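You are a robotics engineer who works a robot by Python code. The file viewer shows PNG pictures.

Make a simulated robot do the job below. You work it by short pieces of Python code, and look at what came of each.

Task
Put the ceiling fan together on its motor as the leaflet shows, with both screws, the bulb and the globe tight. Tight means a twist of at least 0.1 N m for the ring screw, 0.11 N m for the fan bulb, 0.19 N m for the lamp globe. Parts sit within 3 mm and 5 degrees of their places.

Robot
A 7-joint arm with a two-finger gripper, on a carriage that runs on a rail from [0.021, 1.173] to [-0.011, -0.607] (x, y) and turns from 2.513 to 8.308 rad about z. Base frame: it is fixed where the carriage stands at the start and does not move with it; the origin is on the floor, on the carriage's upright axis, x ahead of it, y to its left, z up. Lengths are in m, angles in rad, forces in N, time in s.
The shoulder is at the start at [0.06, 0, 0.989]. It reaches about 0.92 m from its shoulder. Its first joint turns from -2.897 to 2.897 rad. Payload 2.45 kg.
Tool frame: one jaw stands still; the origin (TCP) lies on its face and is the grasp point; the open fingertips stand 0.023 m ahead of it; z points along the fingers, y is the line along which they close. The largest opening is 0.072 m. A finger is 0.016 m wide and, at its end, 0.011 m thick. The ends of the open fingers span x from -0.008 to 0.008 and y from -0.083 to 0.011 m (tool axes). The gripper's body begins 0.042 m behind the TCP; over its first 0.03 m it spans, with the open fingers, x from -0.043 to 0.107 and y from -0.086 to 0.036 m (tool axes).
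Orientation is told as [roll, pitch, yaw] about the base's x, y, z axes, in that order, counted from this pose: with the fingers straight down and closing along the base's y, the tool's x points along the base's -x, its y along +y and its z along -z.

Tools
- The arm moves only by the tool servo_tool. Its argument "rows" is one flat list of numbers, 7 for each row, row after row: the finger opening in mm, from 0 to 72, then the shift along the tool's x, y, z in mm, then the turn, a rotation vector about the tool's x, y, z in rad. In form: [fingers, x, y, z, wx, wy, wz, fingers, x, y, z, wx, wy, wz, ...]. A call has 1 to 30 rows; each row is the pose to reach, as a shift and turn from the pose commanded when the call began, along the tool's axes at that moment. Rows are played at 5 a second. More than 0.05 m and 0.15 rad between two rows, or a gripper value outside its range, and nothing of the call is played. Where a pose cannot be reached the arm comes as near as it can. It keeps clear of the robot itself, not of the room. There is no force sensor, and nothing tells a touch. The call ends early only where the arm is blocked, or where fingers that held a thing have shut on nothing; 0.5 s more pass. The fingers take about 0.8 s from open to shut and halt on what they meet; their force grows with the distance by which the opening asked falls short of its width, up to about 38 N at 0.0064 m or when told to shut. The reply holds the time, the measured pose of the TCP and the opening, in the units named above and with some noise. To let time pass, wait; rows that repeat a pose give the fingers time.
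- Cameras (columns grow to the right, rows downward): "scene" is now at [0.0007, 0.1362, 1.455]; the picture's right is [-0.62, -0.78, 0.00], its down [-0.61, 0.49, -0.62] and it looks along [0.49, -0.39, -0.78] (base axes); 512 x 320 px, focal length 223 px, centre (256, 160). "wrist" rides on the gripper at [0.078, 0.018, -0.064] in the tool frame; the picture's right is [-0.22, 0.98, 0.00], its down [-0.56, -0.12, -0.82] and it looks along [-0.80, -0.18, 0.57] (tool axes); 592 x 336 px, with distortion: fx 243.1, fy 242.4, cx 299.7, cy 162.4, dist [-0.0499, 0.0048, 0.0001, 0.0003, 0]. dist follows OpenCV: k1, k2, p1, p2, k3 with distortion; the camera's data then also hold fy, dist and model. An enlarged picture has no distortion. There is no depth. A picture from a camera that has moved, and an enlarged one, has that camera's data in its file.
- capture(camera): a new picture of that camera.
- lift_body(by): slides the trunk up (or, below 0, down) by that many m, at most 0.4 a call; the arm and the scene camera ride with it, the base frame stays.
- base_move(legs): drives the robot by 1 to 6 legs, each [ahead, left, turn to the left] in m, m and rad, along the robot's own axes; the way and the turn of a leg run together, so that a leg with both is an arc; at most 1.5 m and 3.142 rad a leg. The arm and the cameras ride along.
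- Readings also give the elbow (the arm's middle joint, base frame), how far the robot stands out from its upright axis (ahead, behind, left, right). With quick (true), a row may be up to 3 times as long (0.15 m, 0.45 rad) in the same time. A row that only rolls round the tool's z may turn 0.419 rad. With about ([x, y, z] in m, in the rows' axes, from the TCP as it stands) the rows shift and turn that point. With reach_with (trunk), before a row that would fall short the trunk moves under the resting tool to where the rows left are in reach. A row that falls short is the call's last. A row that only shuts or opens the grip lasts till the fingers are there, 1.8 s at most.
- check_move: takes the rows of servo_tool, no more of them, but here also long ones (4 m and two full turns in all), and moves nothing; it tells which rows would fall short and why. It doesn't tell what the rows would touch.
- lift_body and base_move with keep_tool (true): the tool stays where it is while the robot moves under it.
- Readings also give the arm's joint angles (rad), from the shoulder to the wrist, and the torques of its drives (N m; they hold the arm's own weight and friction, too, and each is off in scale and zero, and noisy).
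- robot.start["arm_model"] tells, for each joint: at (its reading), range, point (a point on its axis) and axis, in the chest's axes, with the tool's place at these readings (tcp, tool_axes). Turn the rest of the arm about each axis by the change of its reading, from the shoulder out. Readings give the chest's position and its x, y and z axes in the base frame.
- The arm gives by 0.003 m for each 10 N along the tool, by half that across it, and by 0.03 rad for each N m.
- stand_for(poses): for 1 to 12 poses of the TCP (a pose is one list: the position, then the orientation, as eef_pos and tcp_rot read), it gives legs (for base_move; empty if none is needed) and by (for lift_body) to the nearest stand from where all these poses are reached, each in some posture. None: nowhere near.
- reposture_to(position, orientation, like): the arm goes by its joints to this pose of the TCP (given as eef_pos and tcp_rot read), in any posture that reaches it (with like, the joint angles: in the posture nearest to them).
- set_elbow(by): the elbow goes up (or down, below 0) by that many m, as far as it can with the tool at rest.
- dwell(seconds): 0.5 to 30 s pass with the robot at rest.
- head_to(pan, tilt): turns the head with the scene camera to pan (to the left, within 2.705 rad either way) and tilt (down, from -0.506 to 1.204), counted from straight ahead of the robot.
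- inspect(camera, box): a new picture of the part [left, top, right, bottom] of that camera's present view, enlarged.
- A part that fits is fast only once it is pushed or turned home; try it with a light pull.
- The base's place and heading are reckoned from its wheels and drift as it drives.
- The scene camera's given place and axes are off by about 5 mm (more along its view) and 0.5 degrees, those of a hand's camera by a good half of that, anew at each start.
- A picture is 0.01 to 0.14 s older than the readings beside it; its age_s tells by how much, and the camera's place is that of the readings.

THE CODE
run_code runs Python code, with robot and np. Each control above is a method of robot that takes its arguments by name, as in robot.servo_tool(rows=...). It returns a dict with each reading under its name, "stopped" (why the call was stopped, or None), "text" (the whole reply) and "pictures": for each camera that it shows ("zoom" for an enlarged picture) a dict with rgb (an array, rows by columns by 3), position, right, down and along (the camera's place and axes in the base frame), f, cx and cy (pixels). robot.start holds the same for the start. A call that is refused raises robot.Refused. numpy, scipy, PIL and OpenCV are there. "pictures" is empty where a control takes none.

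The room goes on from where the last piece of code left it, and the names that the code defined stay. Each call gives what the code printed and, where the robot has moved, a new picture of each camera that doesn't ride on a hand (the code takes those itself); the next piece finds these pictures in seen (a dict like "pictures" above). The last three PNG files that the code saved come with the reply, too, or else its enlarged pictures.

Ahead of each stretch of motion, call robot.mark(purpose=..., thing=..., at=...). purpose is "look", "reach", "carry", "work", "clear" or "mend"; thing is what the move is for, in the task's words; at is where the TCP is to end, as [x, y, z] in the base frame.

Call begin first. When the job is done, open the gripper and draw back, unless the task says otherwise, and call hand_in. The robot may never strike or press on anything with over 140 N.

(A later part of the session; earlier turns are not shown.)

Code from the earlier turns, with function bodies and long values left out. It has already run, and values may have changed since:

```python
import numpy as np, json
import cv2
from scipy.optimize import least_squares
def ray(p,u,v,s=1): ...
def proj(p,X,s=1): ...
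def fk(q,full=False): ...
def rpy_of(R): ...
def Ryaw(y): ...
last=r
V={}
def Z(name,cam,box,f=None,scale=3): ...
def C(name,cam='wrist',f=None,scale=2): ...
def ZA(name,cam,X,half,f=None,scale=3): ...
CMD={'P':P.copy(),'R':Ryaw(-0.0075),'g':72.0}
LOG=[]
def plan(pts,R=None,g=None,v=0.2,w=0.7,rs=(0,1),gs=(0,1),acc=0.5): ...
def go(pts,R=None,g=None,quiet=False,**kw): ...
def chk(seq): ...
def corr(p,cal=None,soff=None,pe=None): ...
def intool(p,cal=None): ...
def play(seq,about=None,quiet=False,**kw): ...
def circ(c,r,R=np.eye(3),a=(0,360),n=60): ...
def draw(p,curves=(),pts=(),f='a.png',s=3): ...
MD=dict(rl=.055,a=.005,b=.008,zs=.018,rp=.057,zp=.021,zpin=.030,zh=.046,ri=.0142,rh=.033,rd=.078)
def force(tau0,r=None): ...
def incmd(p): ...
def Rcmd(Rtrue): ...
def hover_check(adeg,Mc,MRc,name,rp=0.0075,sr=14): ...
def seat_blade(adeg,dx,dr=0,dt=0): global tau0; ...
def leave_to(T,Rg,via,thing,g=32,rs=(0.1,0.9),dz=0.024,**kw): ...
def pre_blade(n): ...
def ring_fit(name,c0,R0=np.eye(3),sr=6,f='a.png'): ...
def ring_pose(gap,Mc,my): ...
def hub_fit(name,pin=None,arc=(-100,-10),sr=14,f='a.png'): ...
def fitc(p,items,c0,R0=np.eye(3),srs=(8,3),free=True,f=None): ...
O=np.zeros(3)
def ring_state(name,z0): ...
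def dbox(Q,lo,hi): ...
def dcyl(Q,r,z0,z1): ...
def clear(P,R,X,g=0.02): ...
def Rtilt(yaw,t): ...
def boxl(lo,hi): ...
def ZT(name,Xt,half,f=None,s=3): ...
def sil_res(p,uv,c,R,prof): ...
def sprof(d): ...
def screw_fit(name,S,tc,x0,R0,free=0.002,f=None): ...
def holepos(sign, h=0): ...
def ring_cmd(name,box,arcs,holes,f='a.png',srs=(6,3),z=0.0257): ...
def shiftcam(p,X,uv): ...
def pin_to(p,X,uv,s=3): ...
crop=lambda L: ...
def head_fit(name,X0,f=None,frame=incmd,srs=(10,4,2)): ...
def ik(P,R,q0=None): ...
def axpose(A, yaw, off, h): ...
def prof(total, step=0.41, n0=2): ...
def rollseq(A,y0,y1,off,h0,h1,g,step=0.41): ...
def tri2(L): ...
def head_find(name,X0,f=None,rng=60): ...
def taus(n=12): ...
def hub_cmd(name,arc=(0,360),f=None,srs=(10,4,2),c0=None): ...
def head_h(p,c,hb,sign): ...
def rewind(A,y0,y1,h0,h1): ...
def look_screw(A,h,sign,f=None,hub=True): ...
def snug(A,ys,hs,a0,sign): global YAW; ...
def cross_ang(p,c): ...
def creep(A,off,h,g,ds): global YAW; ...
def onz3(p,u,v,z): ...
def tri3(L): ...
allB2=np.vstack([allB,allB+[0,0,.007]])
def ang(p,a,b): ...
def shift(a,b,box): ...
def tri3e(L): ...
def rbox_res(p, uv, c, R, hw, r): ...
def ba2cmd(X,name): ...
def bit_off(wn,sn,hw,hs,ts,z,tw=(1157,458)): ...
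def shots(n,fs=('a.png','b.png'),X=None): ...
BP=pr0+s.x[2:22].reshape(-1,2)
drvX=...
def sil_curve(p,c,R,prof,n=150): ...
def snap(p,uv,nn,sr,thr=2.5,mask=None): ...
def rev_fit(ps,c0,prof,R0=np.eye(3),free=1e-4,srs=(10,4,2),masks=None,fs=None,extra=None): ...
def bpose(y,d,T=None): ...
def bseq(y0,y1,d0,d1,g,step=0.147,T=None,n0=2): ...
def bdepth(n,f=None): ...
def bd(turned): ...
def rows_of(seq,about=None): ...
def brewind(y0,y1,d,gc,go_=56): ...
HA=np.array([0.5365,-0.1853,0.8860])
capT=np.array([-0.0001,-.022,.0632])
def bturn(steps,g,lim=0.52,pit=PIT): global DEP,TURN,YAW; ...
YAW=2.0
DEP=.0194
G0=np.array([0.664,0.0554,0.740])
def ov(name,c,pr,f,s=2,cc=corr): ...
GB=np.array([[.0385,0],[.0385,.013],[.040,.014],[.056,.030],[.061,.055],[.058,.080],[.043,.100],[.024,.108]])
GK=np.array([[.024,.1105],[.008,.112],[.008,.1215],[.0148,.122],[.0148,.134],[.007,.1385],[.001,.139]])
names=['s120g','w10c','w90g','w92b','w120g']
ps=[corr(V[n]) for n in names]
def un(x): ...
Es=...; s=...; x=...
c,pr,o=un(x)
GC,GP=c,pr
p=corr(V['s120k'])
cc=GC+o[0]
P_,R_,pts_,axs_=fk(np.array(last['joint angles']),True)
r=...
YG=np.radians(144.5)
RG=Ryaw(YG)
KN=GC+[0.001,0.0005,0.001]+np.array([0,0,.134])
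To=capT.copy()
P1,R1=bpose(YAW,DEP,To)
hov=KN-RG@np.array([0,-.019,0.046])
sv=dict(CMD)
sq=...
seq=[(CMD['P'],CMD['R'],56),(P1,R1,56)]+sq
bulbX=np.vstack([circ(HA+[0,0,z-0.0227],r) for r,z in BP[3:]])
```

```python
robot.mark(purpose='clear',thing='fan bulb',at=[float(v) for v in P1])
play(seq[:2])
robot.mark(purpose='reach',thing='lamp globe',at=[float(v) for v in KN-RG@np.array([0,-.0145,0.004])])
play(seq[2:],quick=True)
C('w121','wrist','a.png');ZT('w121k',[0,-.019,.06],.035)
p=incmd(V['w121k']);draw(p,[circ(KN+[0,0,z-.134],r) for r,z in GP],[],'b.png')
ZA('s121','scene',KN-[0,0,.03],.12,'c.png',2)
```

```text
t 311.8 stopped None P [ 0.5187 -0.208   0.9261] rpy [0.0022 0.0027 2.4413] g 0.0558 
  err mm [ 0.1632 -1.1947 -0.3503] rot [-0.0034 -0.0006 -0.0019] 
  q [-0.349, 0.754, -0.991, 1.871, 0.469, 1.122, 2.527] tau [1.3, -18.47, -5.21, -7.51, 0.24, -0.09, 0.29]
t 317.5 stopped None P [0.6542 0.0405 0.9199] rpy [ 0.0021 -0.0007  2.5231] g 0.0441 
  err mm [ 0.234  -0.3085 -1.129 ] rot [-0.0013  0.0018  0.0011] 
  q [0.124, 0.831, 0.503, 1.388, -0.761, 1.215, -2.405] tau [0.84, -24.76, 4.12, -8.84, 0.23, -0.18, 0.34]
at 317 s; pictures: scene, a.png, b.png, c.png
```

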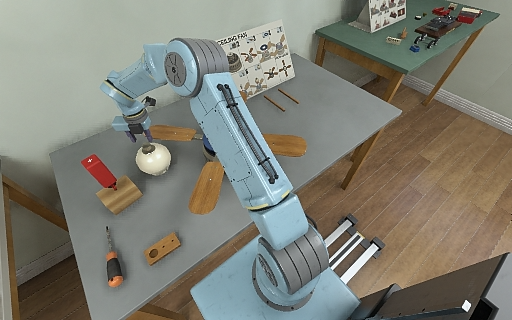

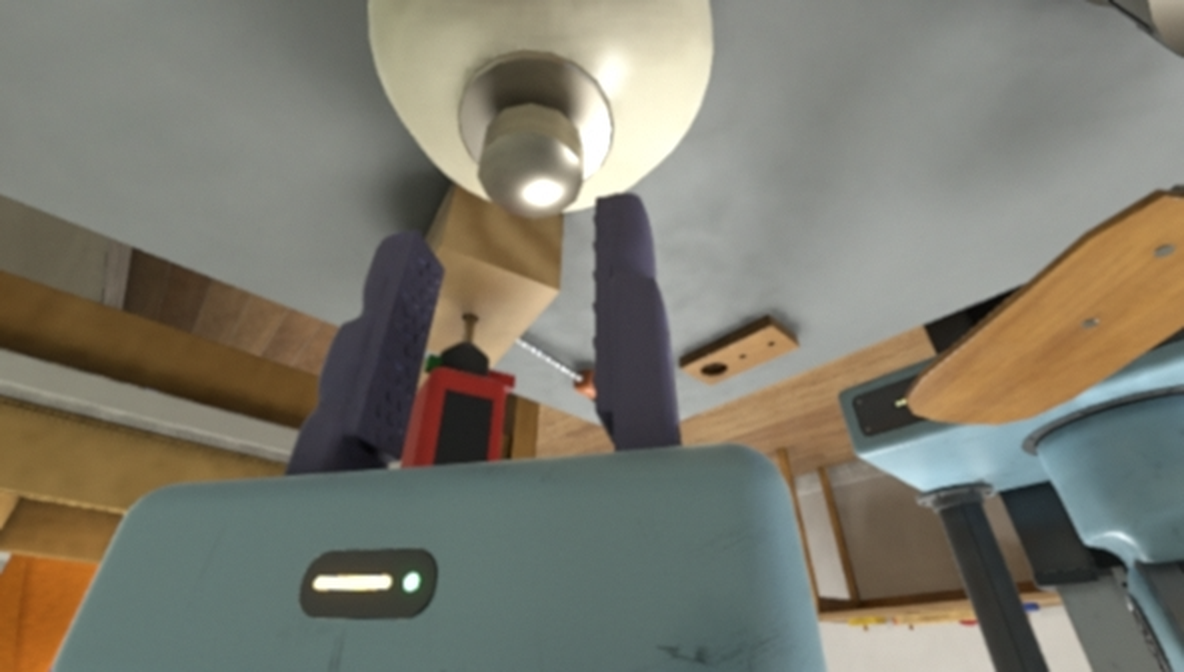

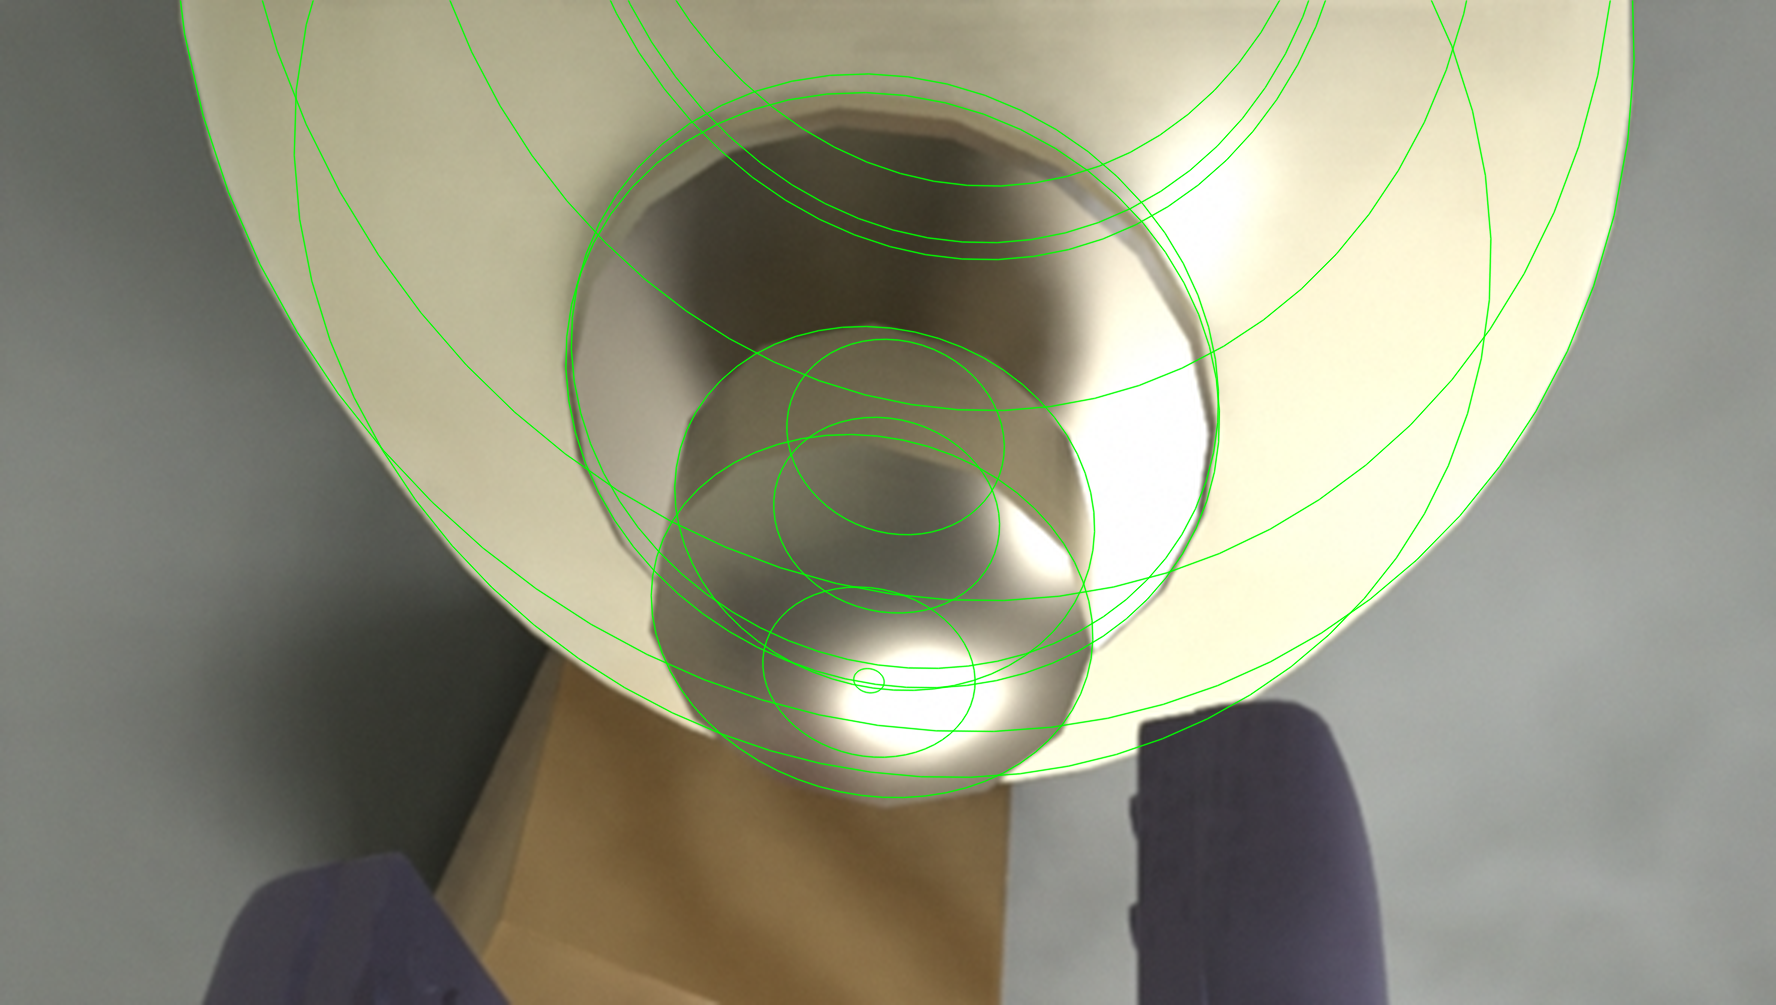

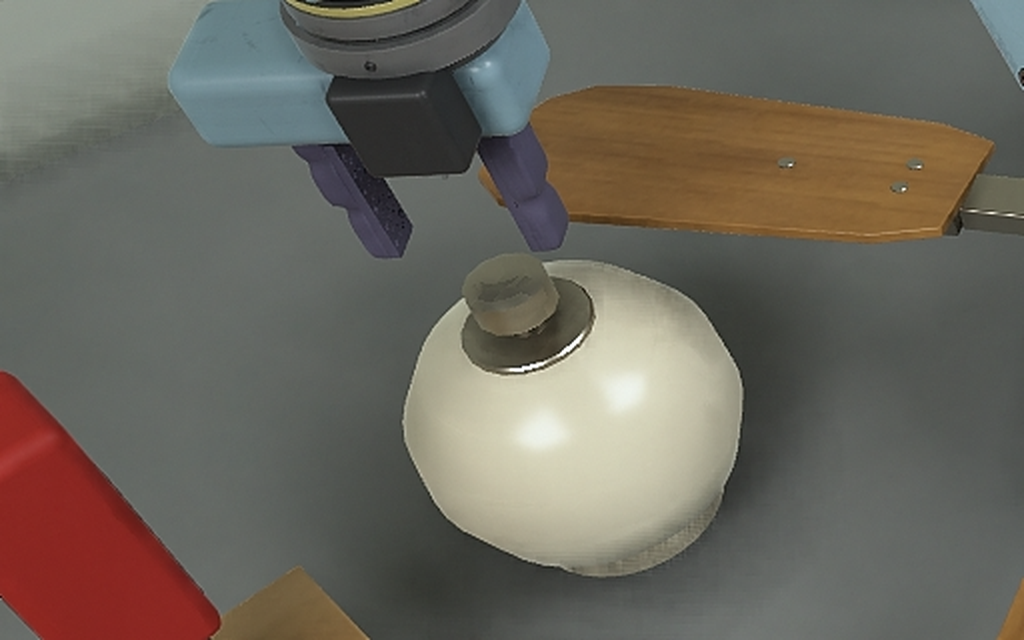

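```python
def knobfit(p,top,bot,c0,a0=np.radians(9.5),r=.0151,h=.0125,R=np.eye(3),fixz=1e-3):
    def vv(x,dz):
        a=x[3]+np.arange(12)*np.pi/6;return proj(p,x[:3]+np.stack([r*np.cos(a),r*np.sin(a),0*a+dz],1)@R.T,3)
    def res(x):
        out=[]
        for U,dz in ((top,0),(bot,-x[4])):
            W=vv(x,dz)
            for u in U: d=W-u;out+=list(d[np.linalg.norm(d,axis=1).argmin()]/3)
        return np.r_[out,(x[2]-c0[2])/fixz,(x[4]-h)/1e-3]
    s=least_squares(res,np.r_[c0,a0,h],x_scale=[1e-3]*3+[.05,1e-3],loss='soft_l1');print('knob',s.x[:3],np.degrees(s.x[3]),s.x[4],np.abs(s.fun).mean()*3);return s.x
p=incmd(V['w121k'])
kx=knobfit(p,[(650,630),(675,520),(862,442),(1068,552),(1093,648),(1062,735),(990,790),(885,806),(697,720)],[(690,418),(762,347),(872,325),(985,357),(1068,437)],KN)
print(kx[:3]-KN)
Z('w121g','wrist',[175,0,370,112])
GP[7]=[.0237,.1095];GP[8]=[.0235,.1125];GP[9]=[.008,.114];GP[11]=[.0149,.1215];GP[12]=[.0149,.134]
c,_=rev_fit([incmd(V['w121g'])],KN-[0,0,.134],GP,srs=(8,3,2),fs=['a.png']);print(c+[0,0,.134]-KN)
```

```text
knob [0.6644 0.0573 0.8743] 9.17739155734397 0.013053960768968408 2.146591023669391
[-0.0006  0.001  -0.0007]
fit [0.6646 0.0569 0.741 ] axis [ 0. -0.  1.] med 0.37 sd [0.0775 0.0985 0.1066 0.1001 0.1   ]
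[-0.0004  0.0006  0.    ]
at 317 s; pictures: a.png
```

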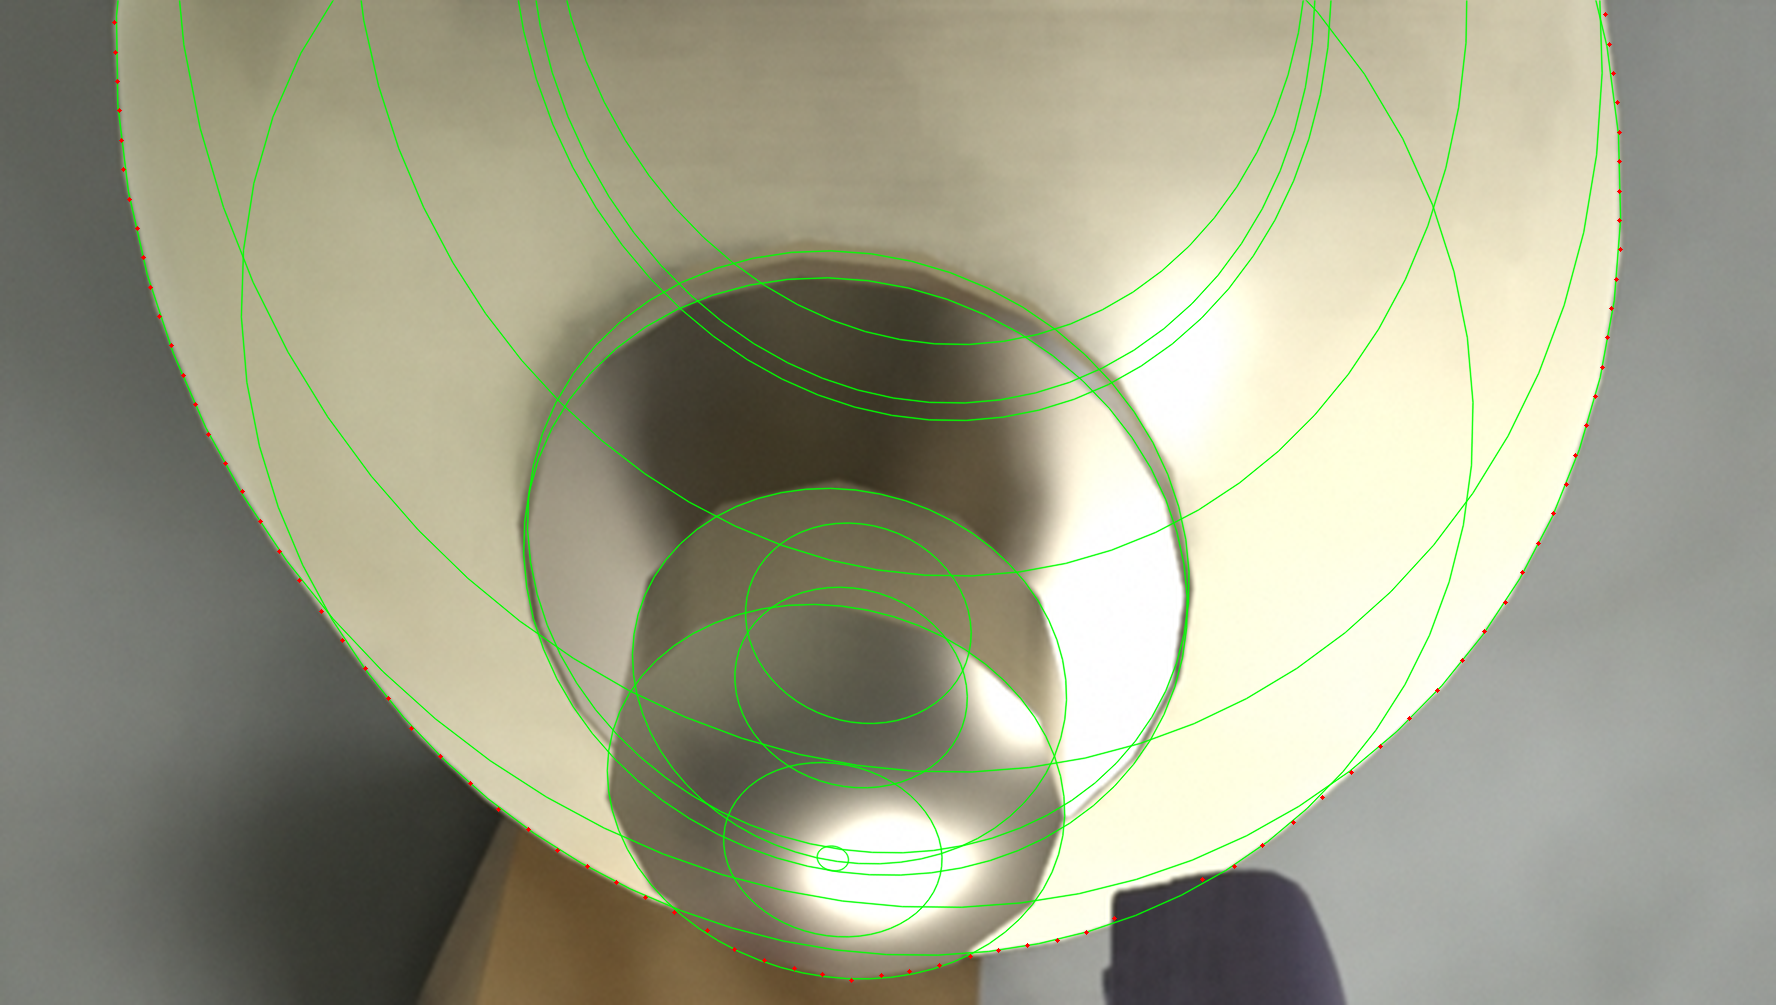

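```python
KN=np.array([0.6645,0.0571,0.8747])
tauH=np.array(last['joint torques'])
go(KN-RG@np.array([0,-.0172,.006]),v=0.07)
print(force(tauH))
ZT('w122k',[0,-.017,.02],.035)
p=incmd(V['w122k']);draw(p,[circ(KN+[0,0,z-.134],r) for r,z in GP[7:]],[],'b.png')
ZA('s122','scene',KN-[0,0,.01],.05,'c.png',2)
```

```text
t 319.0 stopped None P [0.6559 0.0416 0.8787] rpy [ 0.002  -0.0004  2.5211] g 0.0441 
  err mm [ 1.4264 -1.4478 -1.9539] rot [-0.0014  0.0015 -0.0009] 
  q [0.113, 0.887, 0.487, 1.41, -0.764, 1.126, -2.349] tau [1.41, -25.12, 4.08, -8.62, 0.1, -0.22, 0.35]
[ 1.5   0.96 -0.31 -0.04  0.33  0.01]
at 319 s; pictures: scene, b.png, c.png
```

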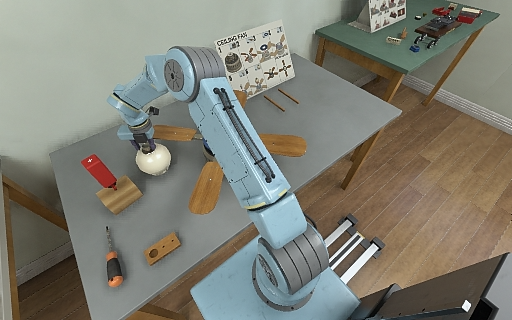

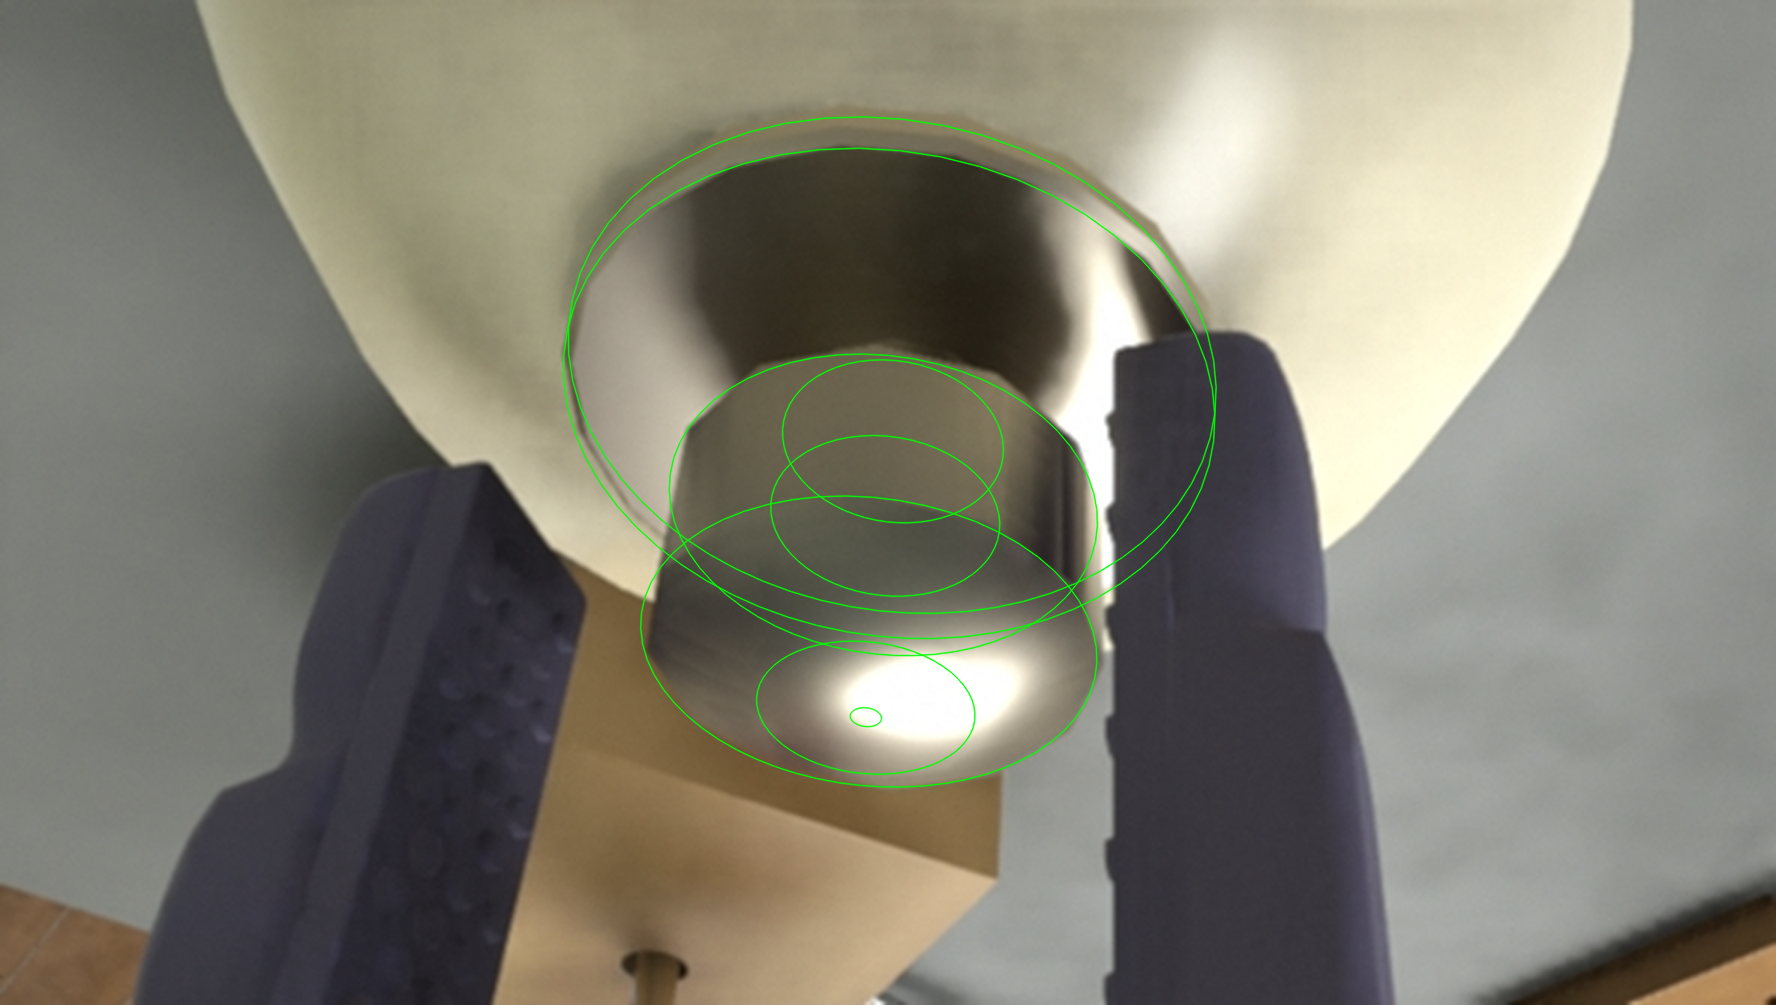

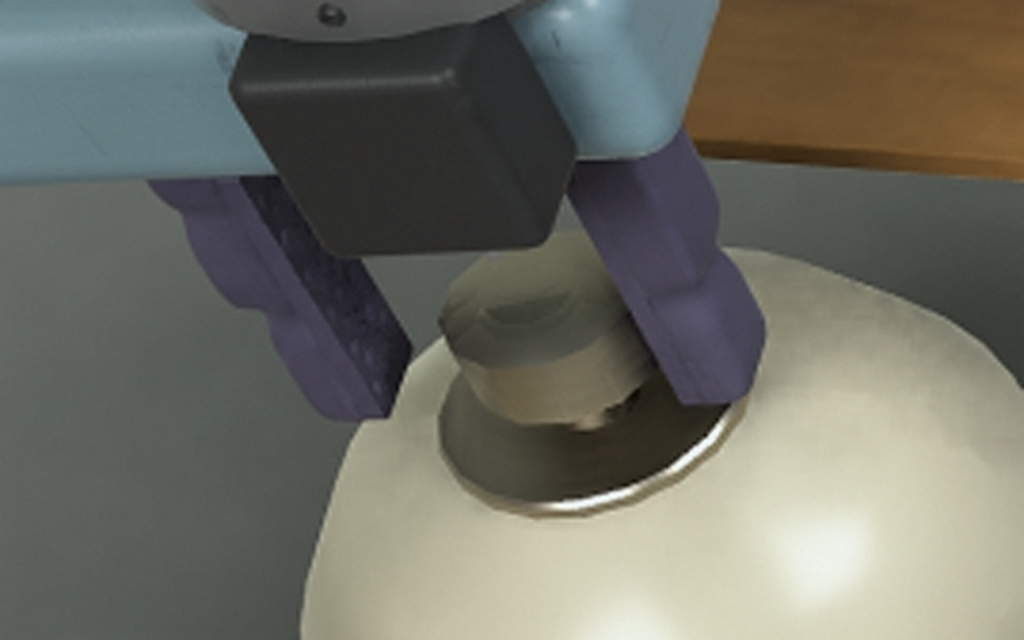

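```python
def gbox(name):
    p=intool(V['w1']);u=proj(p,np.vstack([circ([0,-.0145,.14-z],r) for r,z in GP[4:]]))
    return Z(name,'wrist',[max(0,u[:,0].min()-8),0,min(592,u[:,0].max()+8),u[:,1].max()+6])
FL=np.diag([1,-1,-1.])
def gmask(p):
    polys=[]
    g=last['grip_width']
    for lo,hi in (([-.010,-.002,-.05],[.010,.018,.025]),([-.010,-g-.02,-.05],[.010,-g+.002,.025])):
        B=np.array([[x,y,z] for x in (lo[0],hi[0]) for y in (lo[1],hi[1]) for z in (lo[2],hi[2])]);polys.append(cv2.convexHull(proj(p,B,3).astype(np.float32)))
    return lambda u,v: all(cv2.pointPolygonTest(q,(float(u),float(v)),True)<-10 for q in polys)
def ginhand(name,f=None,c0=None,free=0.05):
    gbox(name);p=intool(V[name])
    c,R=rev_fit([p],np.array([0,-.0145,.14]) if c0 is None else c0,GP,R0=FL,free=free,srs=(10,4,2),masks=[gmask(p)],fs=[f] if f else None);print(' knob',c+R@[0,0,.134]);return c,R
g0=ginhand('w122g',None,np.array([0,-.017,.14]))
Pg=CMD['P']+RG@np.array([0.0002,-.0026,0])
play([((CMD['P']+Pg)/2,RG,38),(Pg,RG,33),(Pg,RG,22)])
g1=ginhand('w123g','a.png')
tauG=np.array(last['joint torques'])
```

```text
fit [-0.0002 -0.0172  0.1399] axis [ 0.0031  0.0039 -1.    ] med 0.27 sd [0.3373 0.1777 0.0852 2.5239 3.9521]
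 knob [ 0.0002 -0.0167  0.0059]
t 320.1 stopped None P [0.6576 0.0439 0.8803] rpy [ 0.0045 -0.0013  2.5218] g 0.0288 
  err mm [ 1.3705 -1.1816 -0.4252] rot [-0.0029  0.0037 -0.0002] 
  q [0.106, 0.89, 0.487, 1.398, -0.768, 1.136, -2.351] tau [1.1, -24.62, 3.97, -9.15, 0.03, -0.04, 0.28]
fit [-0.0002 -0.0152  0.1402] axis [ 0.0019  0.0055 -1.    ] med 0.3 sd [0.3554 0.2717 0.0869 4.2796 4.3293]
 knob [ 0.     -0.0144  0.0062]
at 320 s; pictures: scene, a.png
```

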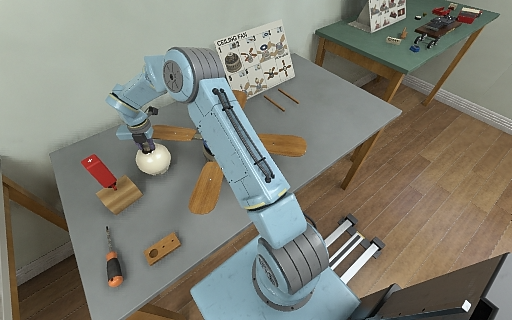

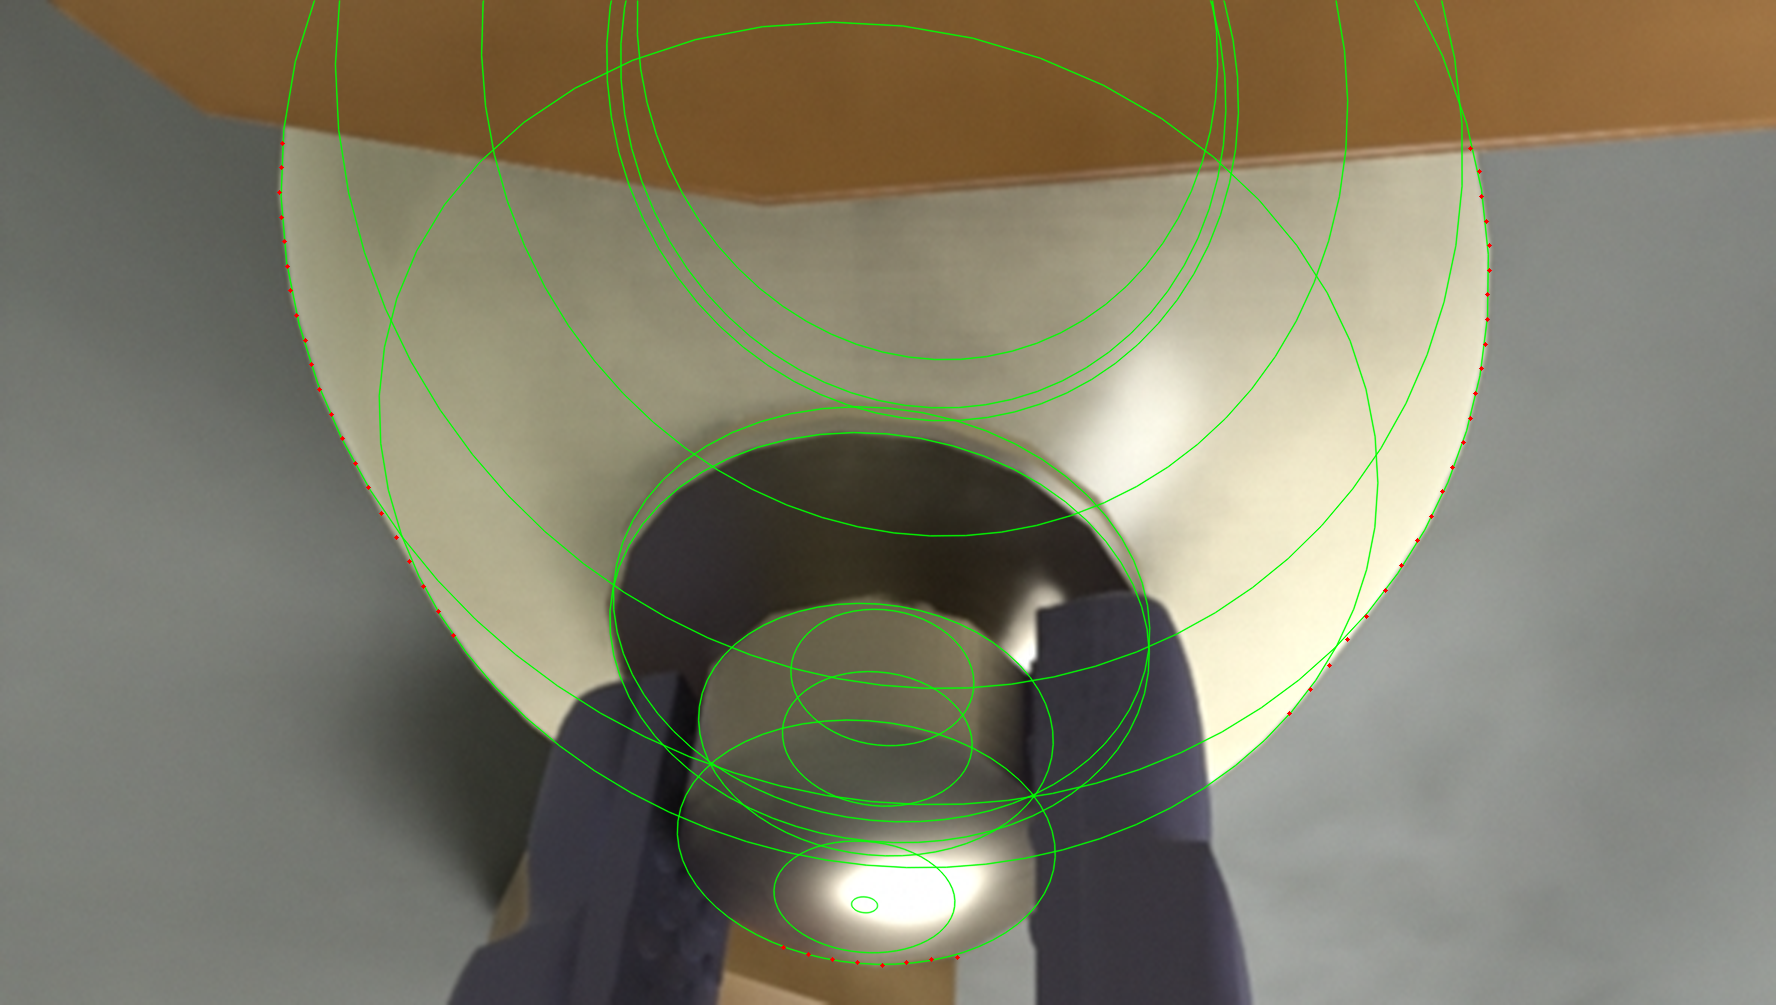

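```python
from scipy.spatial import cKDTree
pp=np.vstack([[0,0],GP]);pl=np.vstack([np.linspace(a,b,40) for a,b in zip(pp,pp[1:])]);kt=cKDTree(pl)
poly=np.vstack([pp,[0,GP[-1,1]]]).astype(np.float32)*1000
from matplotlib.path import Path as _P
```

```text
Traceback (most recent call last):
  File "code168", line 4, in <module>
    from matplotlib.path import Path as _P
ModuleNotFoundError: No module named 'matplotlib'
at 320 s; pictures: none, as the robot has not moved
```

```python
def gdist(c,X):
    Q=X-c;q=np.stack([np.hypot(Q[:,0],Q[:,1]),Q[:,2]],1);d=kt.query(q)[0]
    ins=(q[:,1]>0)&(q[:,1]<.11)&(q[:,0]<np.interp(q[:,1],GP[:8,1],GP[:8,0]));return np.where(ins,-d,d).min()
bc=np.array([(0.578,0.154),(0.647,0.167),(0.628,0.270),(0.559,0.257),(0.578,0.154)])
blkX=np.vstack([np.c_[np.linspace(a,b,30),np.full(30,z)] for a,b in zip(bc,bc[1:]) for z in np.linspace(.74,.81,8)])
p=incmd(V['w123g'])
near=allB2[np.linalg.norm(allB2[:,:2]-KN[:2],axis=1)<.08]
draw(p,[x[None] for x in near],[],'a.png',2)
i=np.linalg.norm(allB2[:,:2]-KN[:2],axis=1).argmin();print(allB2[i],allB2[i]-KN,near[:,2].min(),near[:,2].max())
gT=np.array([-.0002,-.0150,.1402]);c0=CMD['P']+RG@gT
BL=np.vstack([allB2,allB2-[0,0,.006]])
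e=np.array([-.707,.707,0])
Ph=HA+[0,0,.075]-RG@gT
pts=[CMD['P']+[0,0,.008],CMD['P']+e*.038+[0,0,.018],CMD['P']+e*.042+[0,0,.10],CMD['P']+e*.04+[0,0,.17],np.r_[(CMD['P'][:2]+e[:2]*.04)*.8+Ph[:2]*.2,Ph[2]+.012],Ph+[0,0,.012],Ph]
sq=plan(pts,v=0.12)
for P,R,g in sq:
    c=P+R@gT;print(c,[int(gdist(c,X)*1e3) for X in (BL,blkX,drvX,bulbX)],[int(clear(P,R,X,.029)*1e3) for X in (BL,drvX)])
chk(sq)
```

```text
[0.6891 0.0266 0.8598] [ 0.0246 -0.0305 -0.0149] 0.8497129950326522 0.86755771938624
[0.6637 0.0584 0.7447] [4, 49, 87, 213] [26, 89]
[0.6557 0.0665 0.7516] [6, 39, 75, 214] [37, 79]
[0.6429 0.0793 0.7624] [15, 24, 59, 217] [57, 61]
[0.6375 0.0846 0.7842] [17, 25, 50, 214] [72, 53]
[0.6362 0.086  0.8074] [18, 34, 48, 210] [87, 57]
[0.6357 0.0865 0.8306] [22, 43, 48, 207] [104, 69]
[0.6355 0.0866 0.8538] [31, 58, 47, 206] [123, 81]
[0.6358 0.0864 0.877 ] [42, 77, 48, 205] [143, 86]
[0.6349 0.0826 0.8999] [51, 99, 51, 203] [163, 99]
[0.6318 0.0735 0.921 ] [64, 121, 60, 197] [181, 117]
[0.6271 0.0605 0.9396] [78, 143, 75, 189] [197, 138]
[0.6208 0.0433 0.9537] [89, 163, 95, 177] [208, 160]
[0.6133 0.023  0.962 ] [95, 180, 115, 159] [215, 179]
[0.6055 0.0018 0.9671] [99, 195, 136, 141] [218, 198]
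[ 0.5975 -0.0198  0.9703] [102, 210, 156, 122] [220, 216]
[ 0.5895 -0.0416  0.972 ] [103, 225, 177, 102] [216, 234]
[ 0.5815 -0.0634  0.9729] [100, 241, 198, 82] [208, 253]
[ 0.5734 -0.0851  0.973 ] [89, 258, 220, 63] [202, 273]
[ 0.5654 -0.1069  0.9727] [82, 275, 241, 45] [199, 292]
[ 0.5574 -0.1287  0.9721] [80, 293, 263, 34] [197, 310]
[ 0.5493 -0.1505  0.9707] [78, 311, 284, 27] [196, 327]
[ 0.5419 -0.1707  0.9682] [76, 328, 305, 25] [193, 343]
[ 0.5374 -0.1828  0.9644] [72, 338, 316, 21] [189, 351]
[ 0.5365 -0.1853  0.961 ] [69, 338, 318, 18] [186, 352]
24 every row is in reach
at 320 s; pictures: scene, a.png
```

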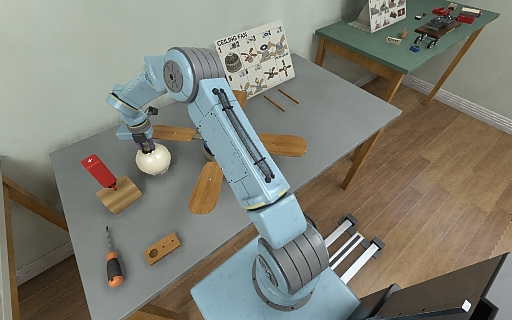

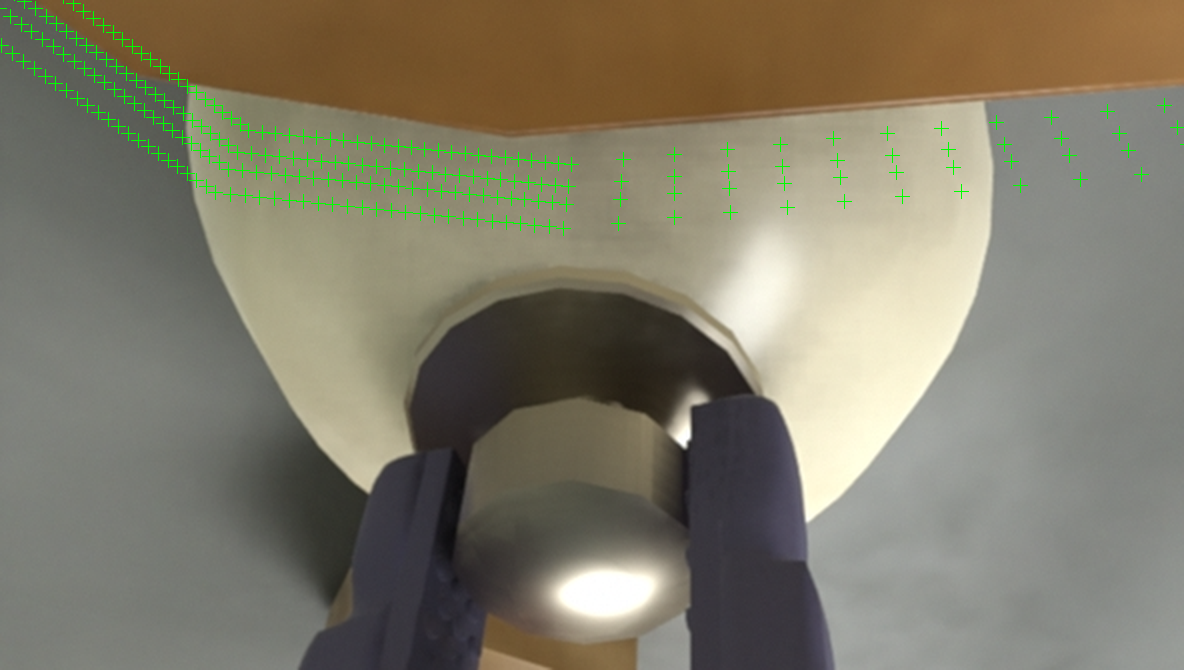

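```python
def tr(rs):
    A=sum(np.eye(3)-np.outer(d,d) for o_,d in rs);b=sum((np.eye(3)-np.outer(d,d))@o_ for o_,d in rs);X=np.linalg.solve(A,b);return X,[round(np.linalg.norm(np.cross(X-o_,d))*1e3,1) for o_,d in rs]
ps_=corr(V['s120k']);ps_['position']=ps_['position']+(KN-(GC+o[0]+[0,0,.134]))
for a,b in (((765,200),(1130,130)),((210,112),(793,55))):
    X,er=tr([ray(p,*a,3),ray(ps_,*b,3)]);print(X,er,np.linalg.norm((X-KN)[:2]),gdist(c0,X[None]-[0,0,.005]))
```

```text
[0.6966 0.0243 0.8632] [np.float64(0.1), np.float64(0.1)] 0.04584199508730164 0.01779923670065736
[0.7219 0.0414 0.8624] [np.float64(0.1), np.float64(0.1)] 0.05949644778899831 0.023759176595415227
at 320 s; pictures: none, as the robot has not moved
```

```python
P0=CMD['P'].copy();YAW=2.6;Rh=Ryaw(YAW);Ph=HA+[0,0,.072]-Rh@gT
pts=[P0+[0,0,.010],P0+e*.032+[0,0,.022],P0+e*.034+[0,0,.10],P0+e*.03+[0,0,.17],np.r_[(P0[:2]+e[:2]*.03)*.7+Ph[:2]*.3,Ph[2]+.012],Ph+[0,0,.012],Ph]
sq=plan(pts,R=Rh,v=0.13,acc=0.8,rs=(.3,.9))
print([int(min(gdist(P+R@gT,X) for P,R,g in sq)*1e3) for X in (np.array([[.6966,.0243,.858],[.6966,.0243,.863]]),blkX,drvX,bulbX)])
robot.mark(purpose='carry',thing='lamp globe',at=[float(v) for v in HA-Rh@gT])
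play(sq)
g2=ginhand('w124g','a.png')
ZA('s124','scene',HA+[0,0,.09],.13,'b.png',3)
```

```text
[11, 29, 54, 15]
t 325.1 stopped None P [ 0.5294 -0.2001  1.0965] rpy [0.0016 0.0034 2.6034] g 0.0288 
  err mm [ 0.4697 -1.8132 -1.7453] rot [-0.0031 -0.0022  0.0034] 
  q [0.906, 0.471, 0.888, 1.58, -0.817, 1.508, -3.009] tau [1.58, -17.4, 4.16, -10.11, 0.26, -0.1, 0.31]
fit [-0.0043 -0.0162  0.1402] axis [ 0.07    0.0241 -0.9973] med 0.5 sd [0.3737 0.3583 0.1217 5.9846 4.7844]
 knob [ 0.0051 -0.013   0.0065]
at 325 s; pictures: scene, a.png, b.png
```

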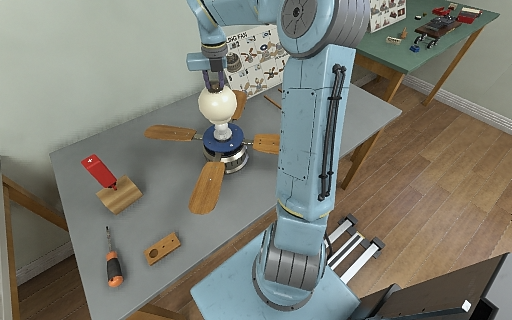

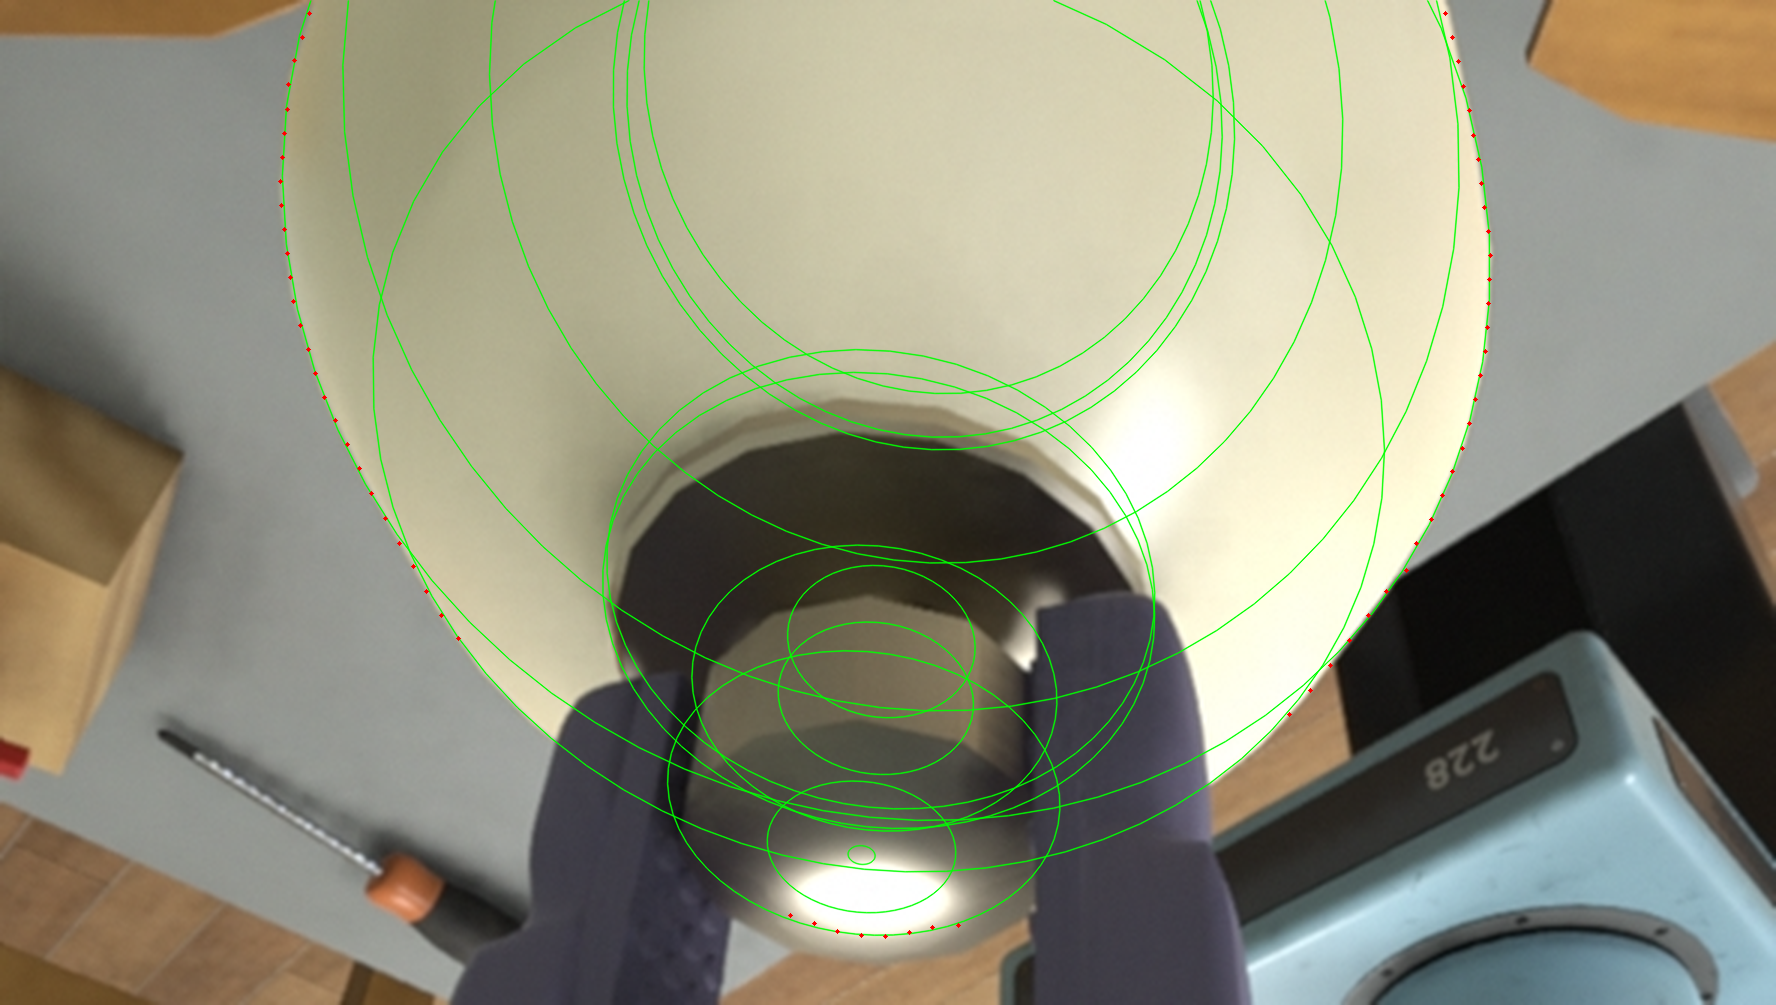

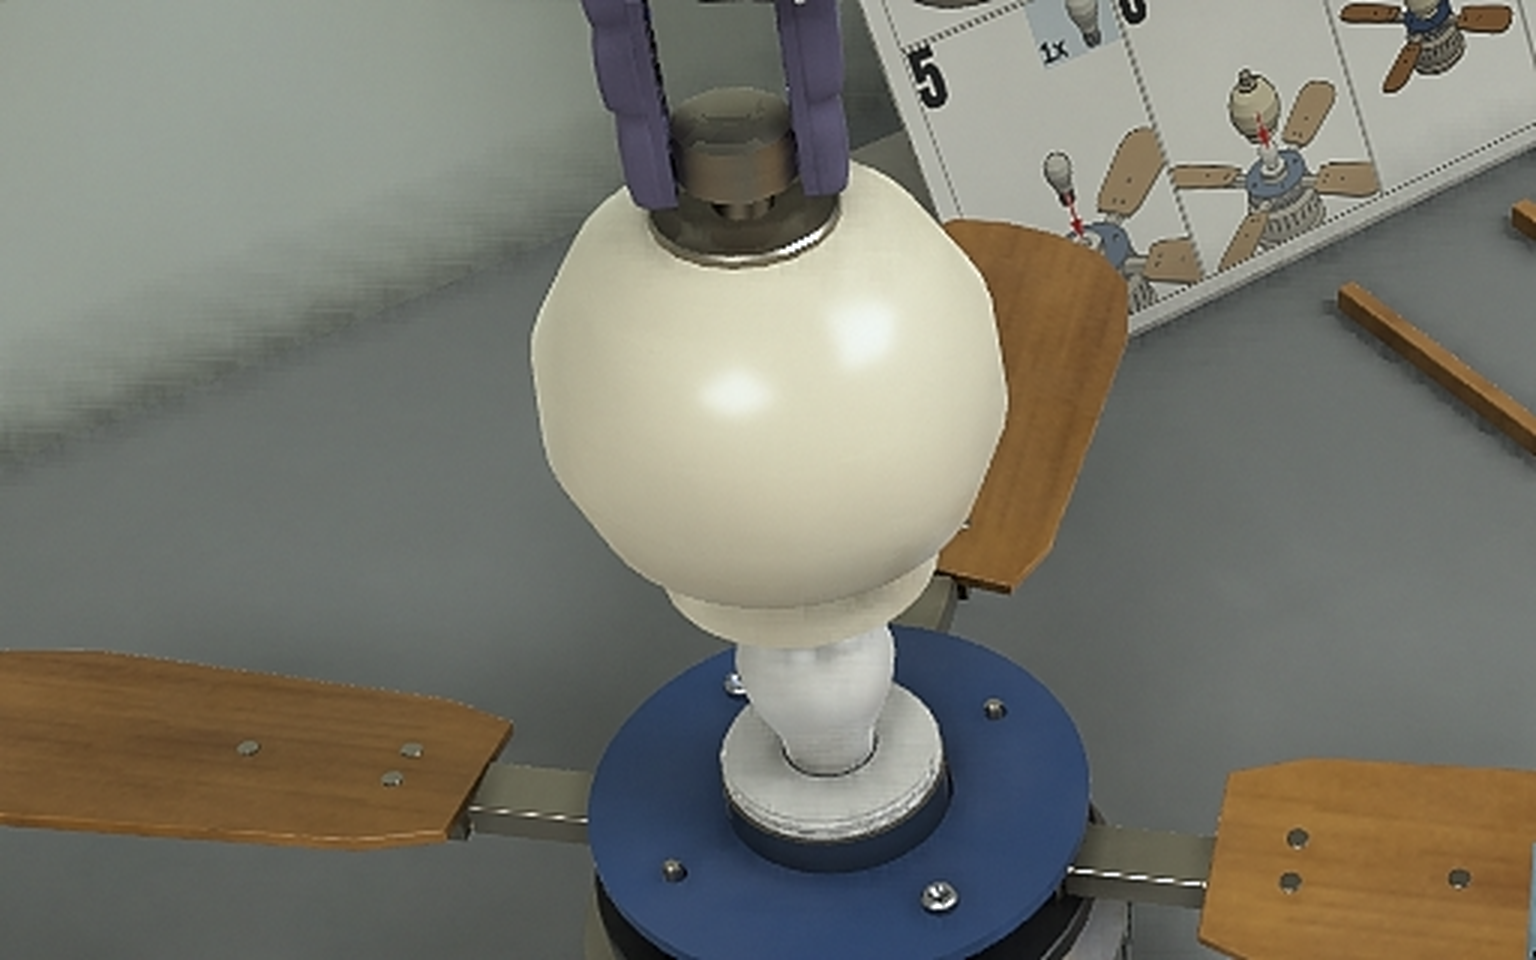

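```python
def ginhand(name,f=None,c0=None,free=0.05,new=True):
    if new: gbox(name)
    p=intool(V[name])
    c,R=rev_fit([p],gT if c0 is None else c0,GP,R0=FL,free=free,srs=(4,2,2),masks=[gmask(p)],fs=[f] if f else None,extra=lambda c,R:(c+R@[0,0,.134]-[0,-.0144,.0062])/[1e-3,1e-4,1e-3]);print(' knob',c+R@[0,0,.134]);return c,R
ginhand('w123g',None,new=False);g2=ginhand('w124g','a.png',new=False)
print([j['range'] for j in robot.start['arm_model']['joints']] if 'joints' in robot.start['arm_model'] else robot.start['arm_model'])
ZA('s124h','scene',HA+[0,0,.02],.05)
p=corr(V['s124h']);ch,Rr,er=fitc(p,[(O,MD['rh'],(0,360),80),(O,MD['ri'],(80,260),30)],HA-[0,0,.001],srs=(6,3,2),free=False,f='c.png');print(ch,er)
p=corr(V['s124'])
c,R=rev_fit([p],HA+[0,0,.071],GP,free=.05,srs=(6,3,2),masks=[lambda u,v:v>200],fs=['b.png'],extra=lambda c,R:[(c[2]-.957)/1e-4]*10)
```

```text
fit [-0.0002 -0.0152  0.1402] axis [ 0.0019  0.0059 -1.    ] med 0.29 sd [0.3436 0.1321 0.0855 1.5172 4.1173]
 knob [ 0.     -0.0144  0.0062]
fit [-0.0014 -0.015   0.1402] axis [ 0.0252  0.0045 -0.9997] med 0.43 sd [0.3442 0.1238 0.0953 1.4826 4.4359]
 knob [ 0.0019 -0.0144  0.0063]
{'at': [1.50849, 0.15813, 0.16947, 1.85319, -0.40527, 1.3364, -1.70431], 'range': [[-2.86234, 2.86234], [-1.46608, 2.05949], [-2.56563, 2.56563], [0.03491, 2.56563], [-2.86234, 2.86234], [-2.86234, 2.86234], [-3.00197, 3.00197]], 'point': [[0.06, 0.0, -0.1684], [0.06, 0.0, 0.0], [0.0612, -0.0191, 0.1202], [0.0728, -0.1005, 0.3949], [0.0981, -0.2077, 0.3855], [0.146, -0.4015, 0.2921], [0.146, -0.4015, 0.2221]], 'axis': [[0.0, 0.0, -1.0], [0.9981, 0.0624, 0.0], [0.0098, -0.1571, 0.9875], [0.9734, 0.2277, 0.0265], [0.2172, -0.8792, -0.4241], [0.8582, -0.1156, -0.5001], [0.0001, -0.0001, -1.0]], 'slides': [False, False, False, False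, False, False, False], 'tcp': [0.146, -0.4015, 0.1105], 'tool_axes': [[-1.0, 0.0003, -0.0001], [0.0003, 1.0, -0.0001], [0.0001, -0.0001, -1.0]]}
[ 0.5336 -0.1856  0.8863] 0.9
fit [ 0.5358 -0.1871  0.957 ] axis [-0.0041 -0.0043  1.    ] med 0.48 sd [0.2181 0.1465 0.0327 2.9258 4.6392]
at 325 s; pictures: a.png, c.png, b.png
```

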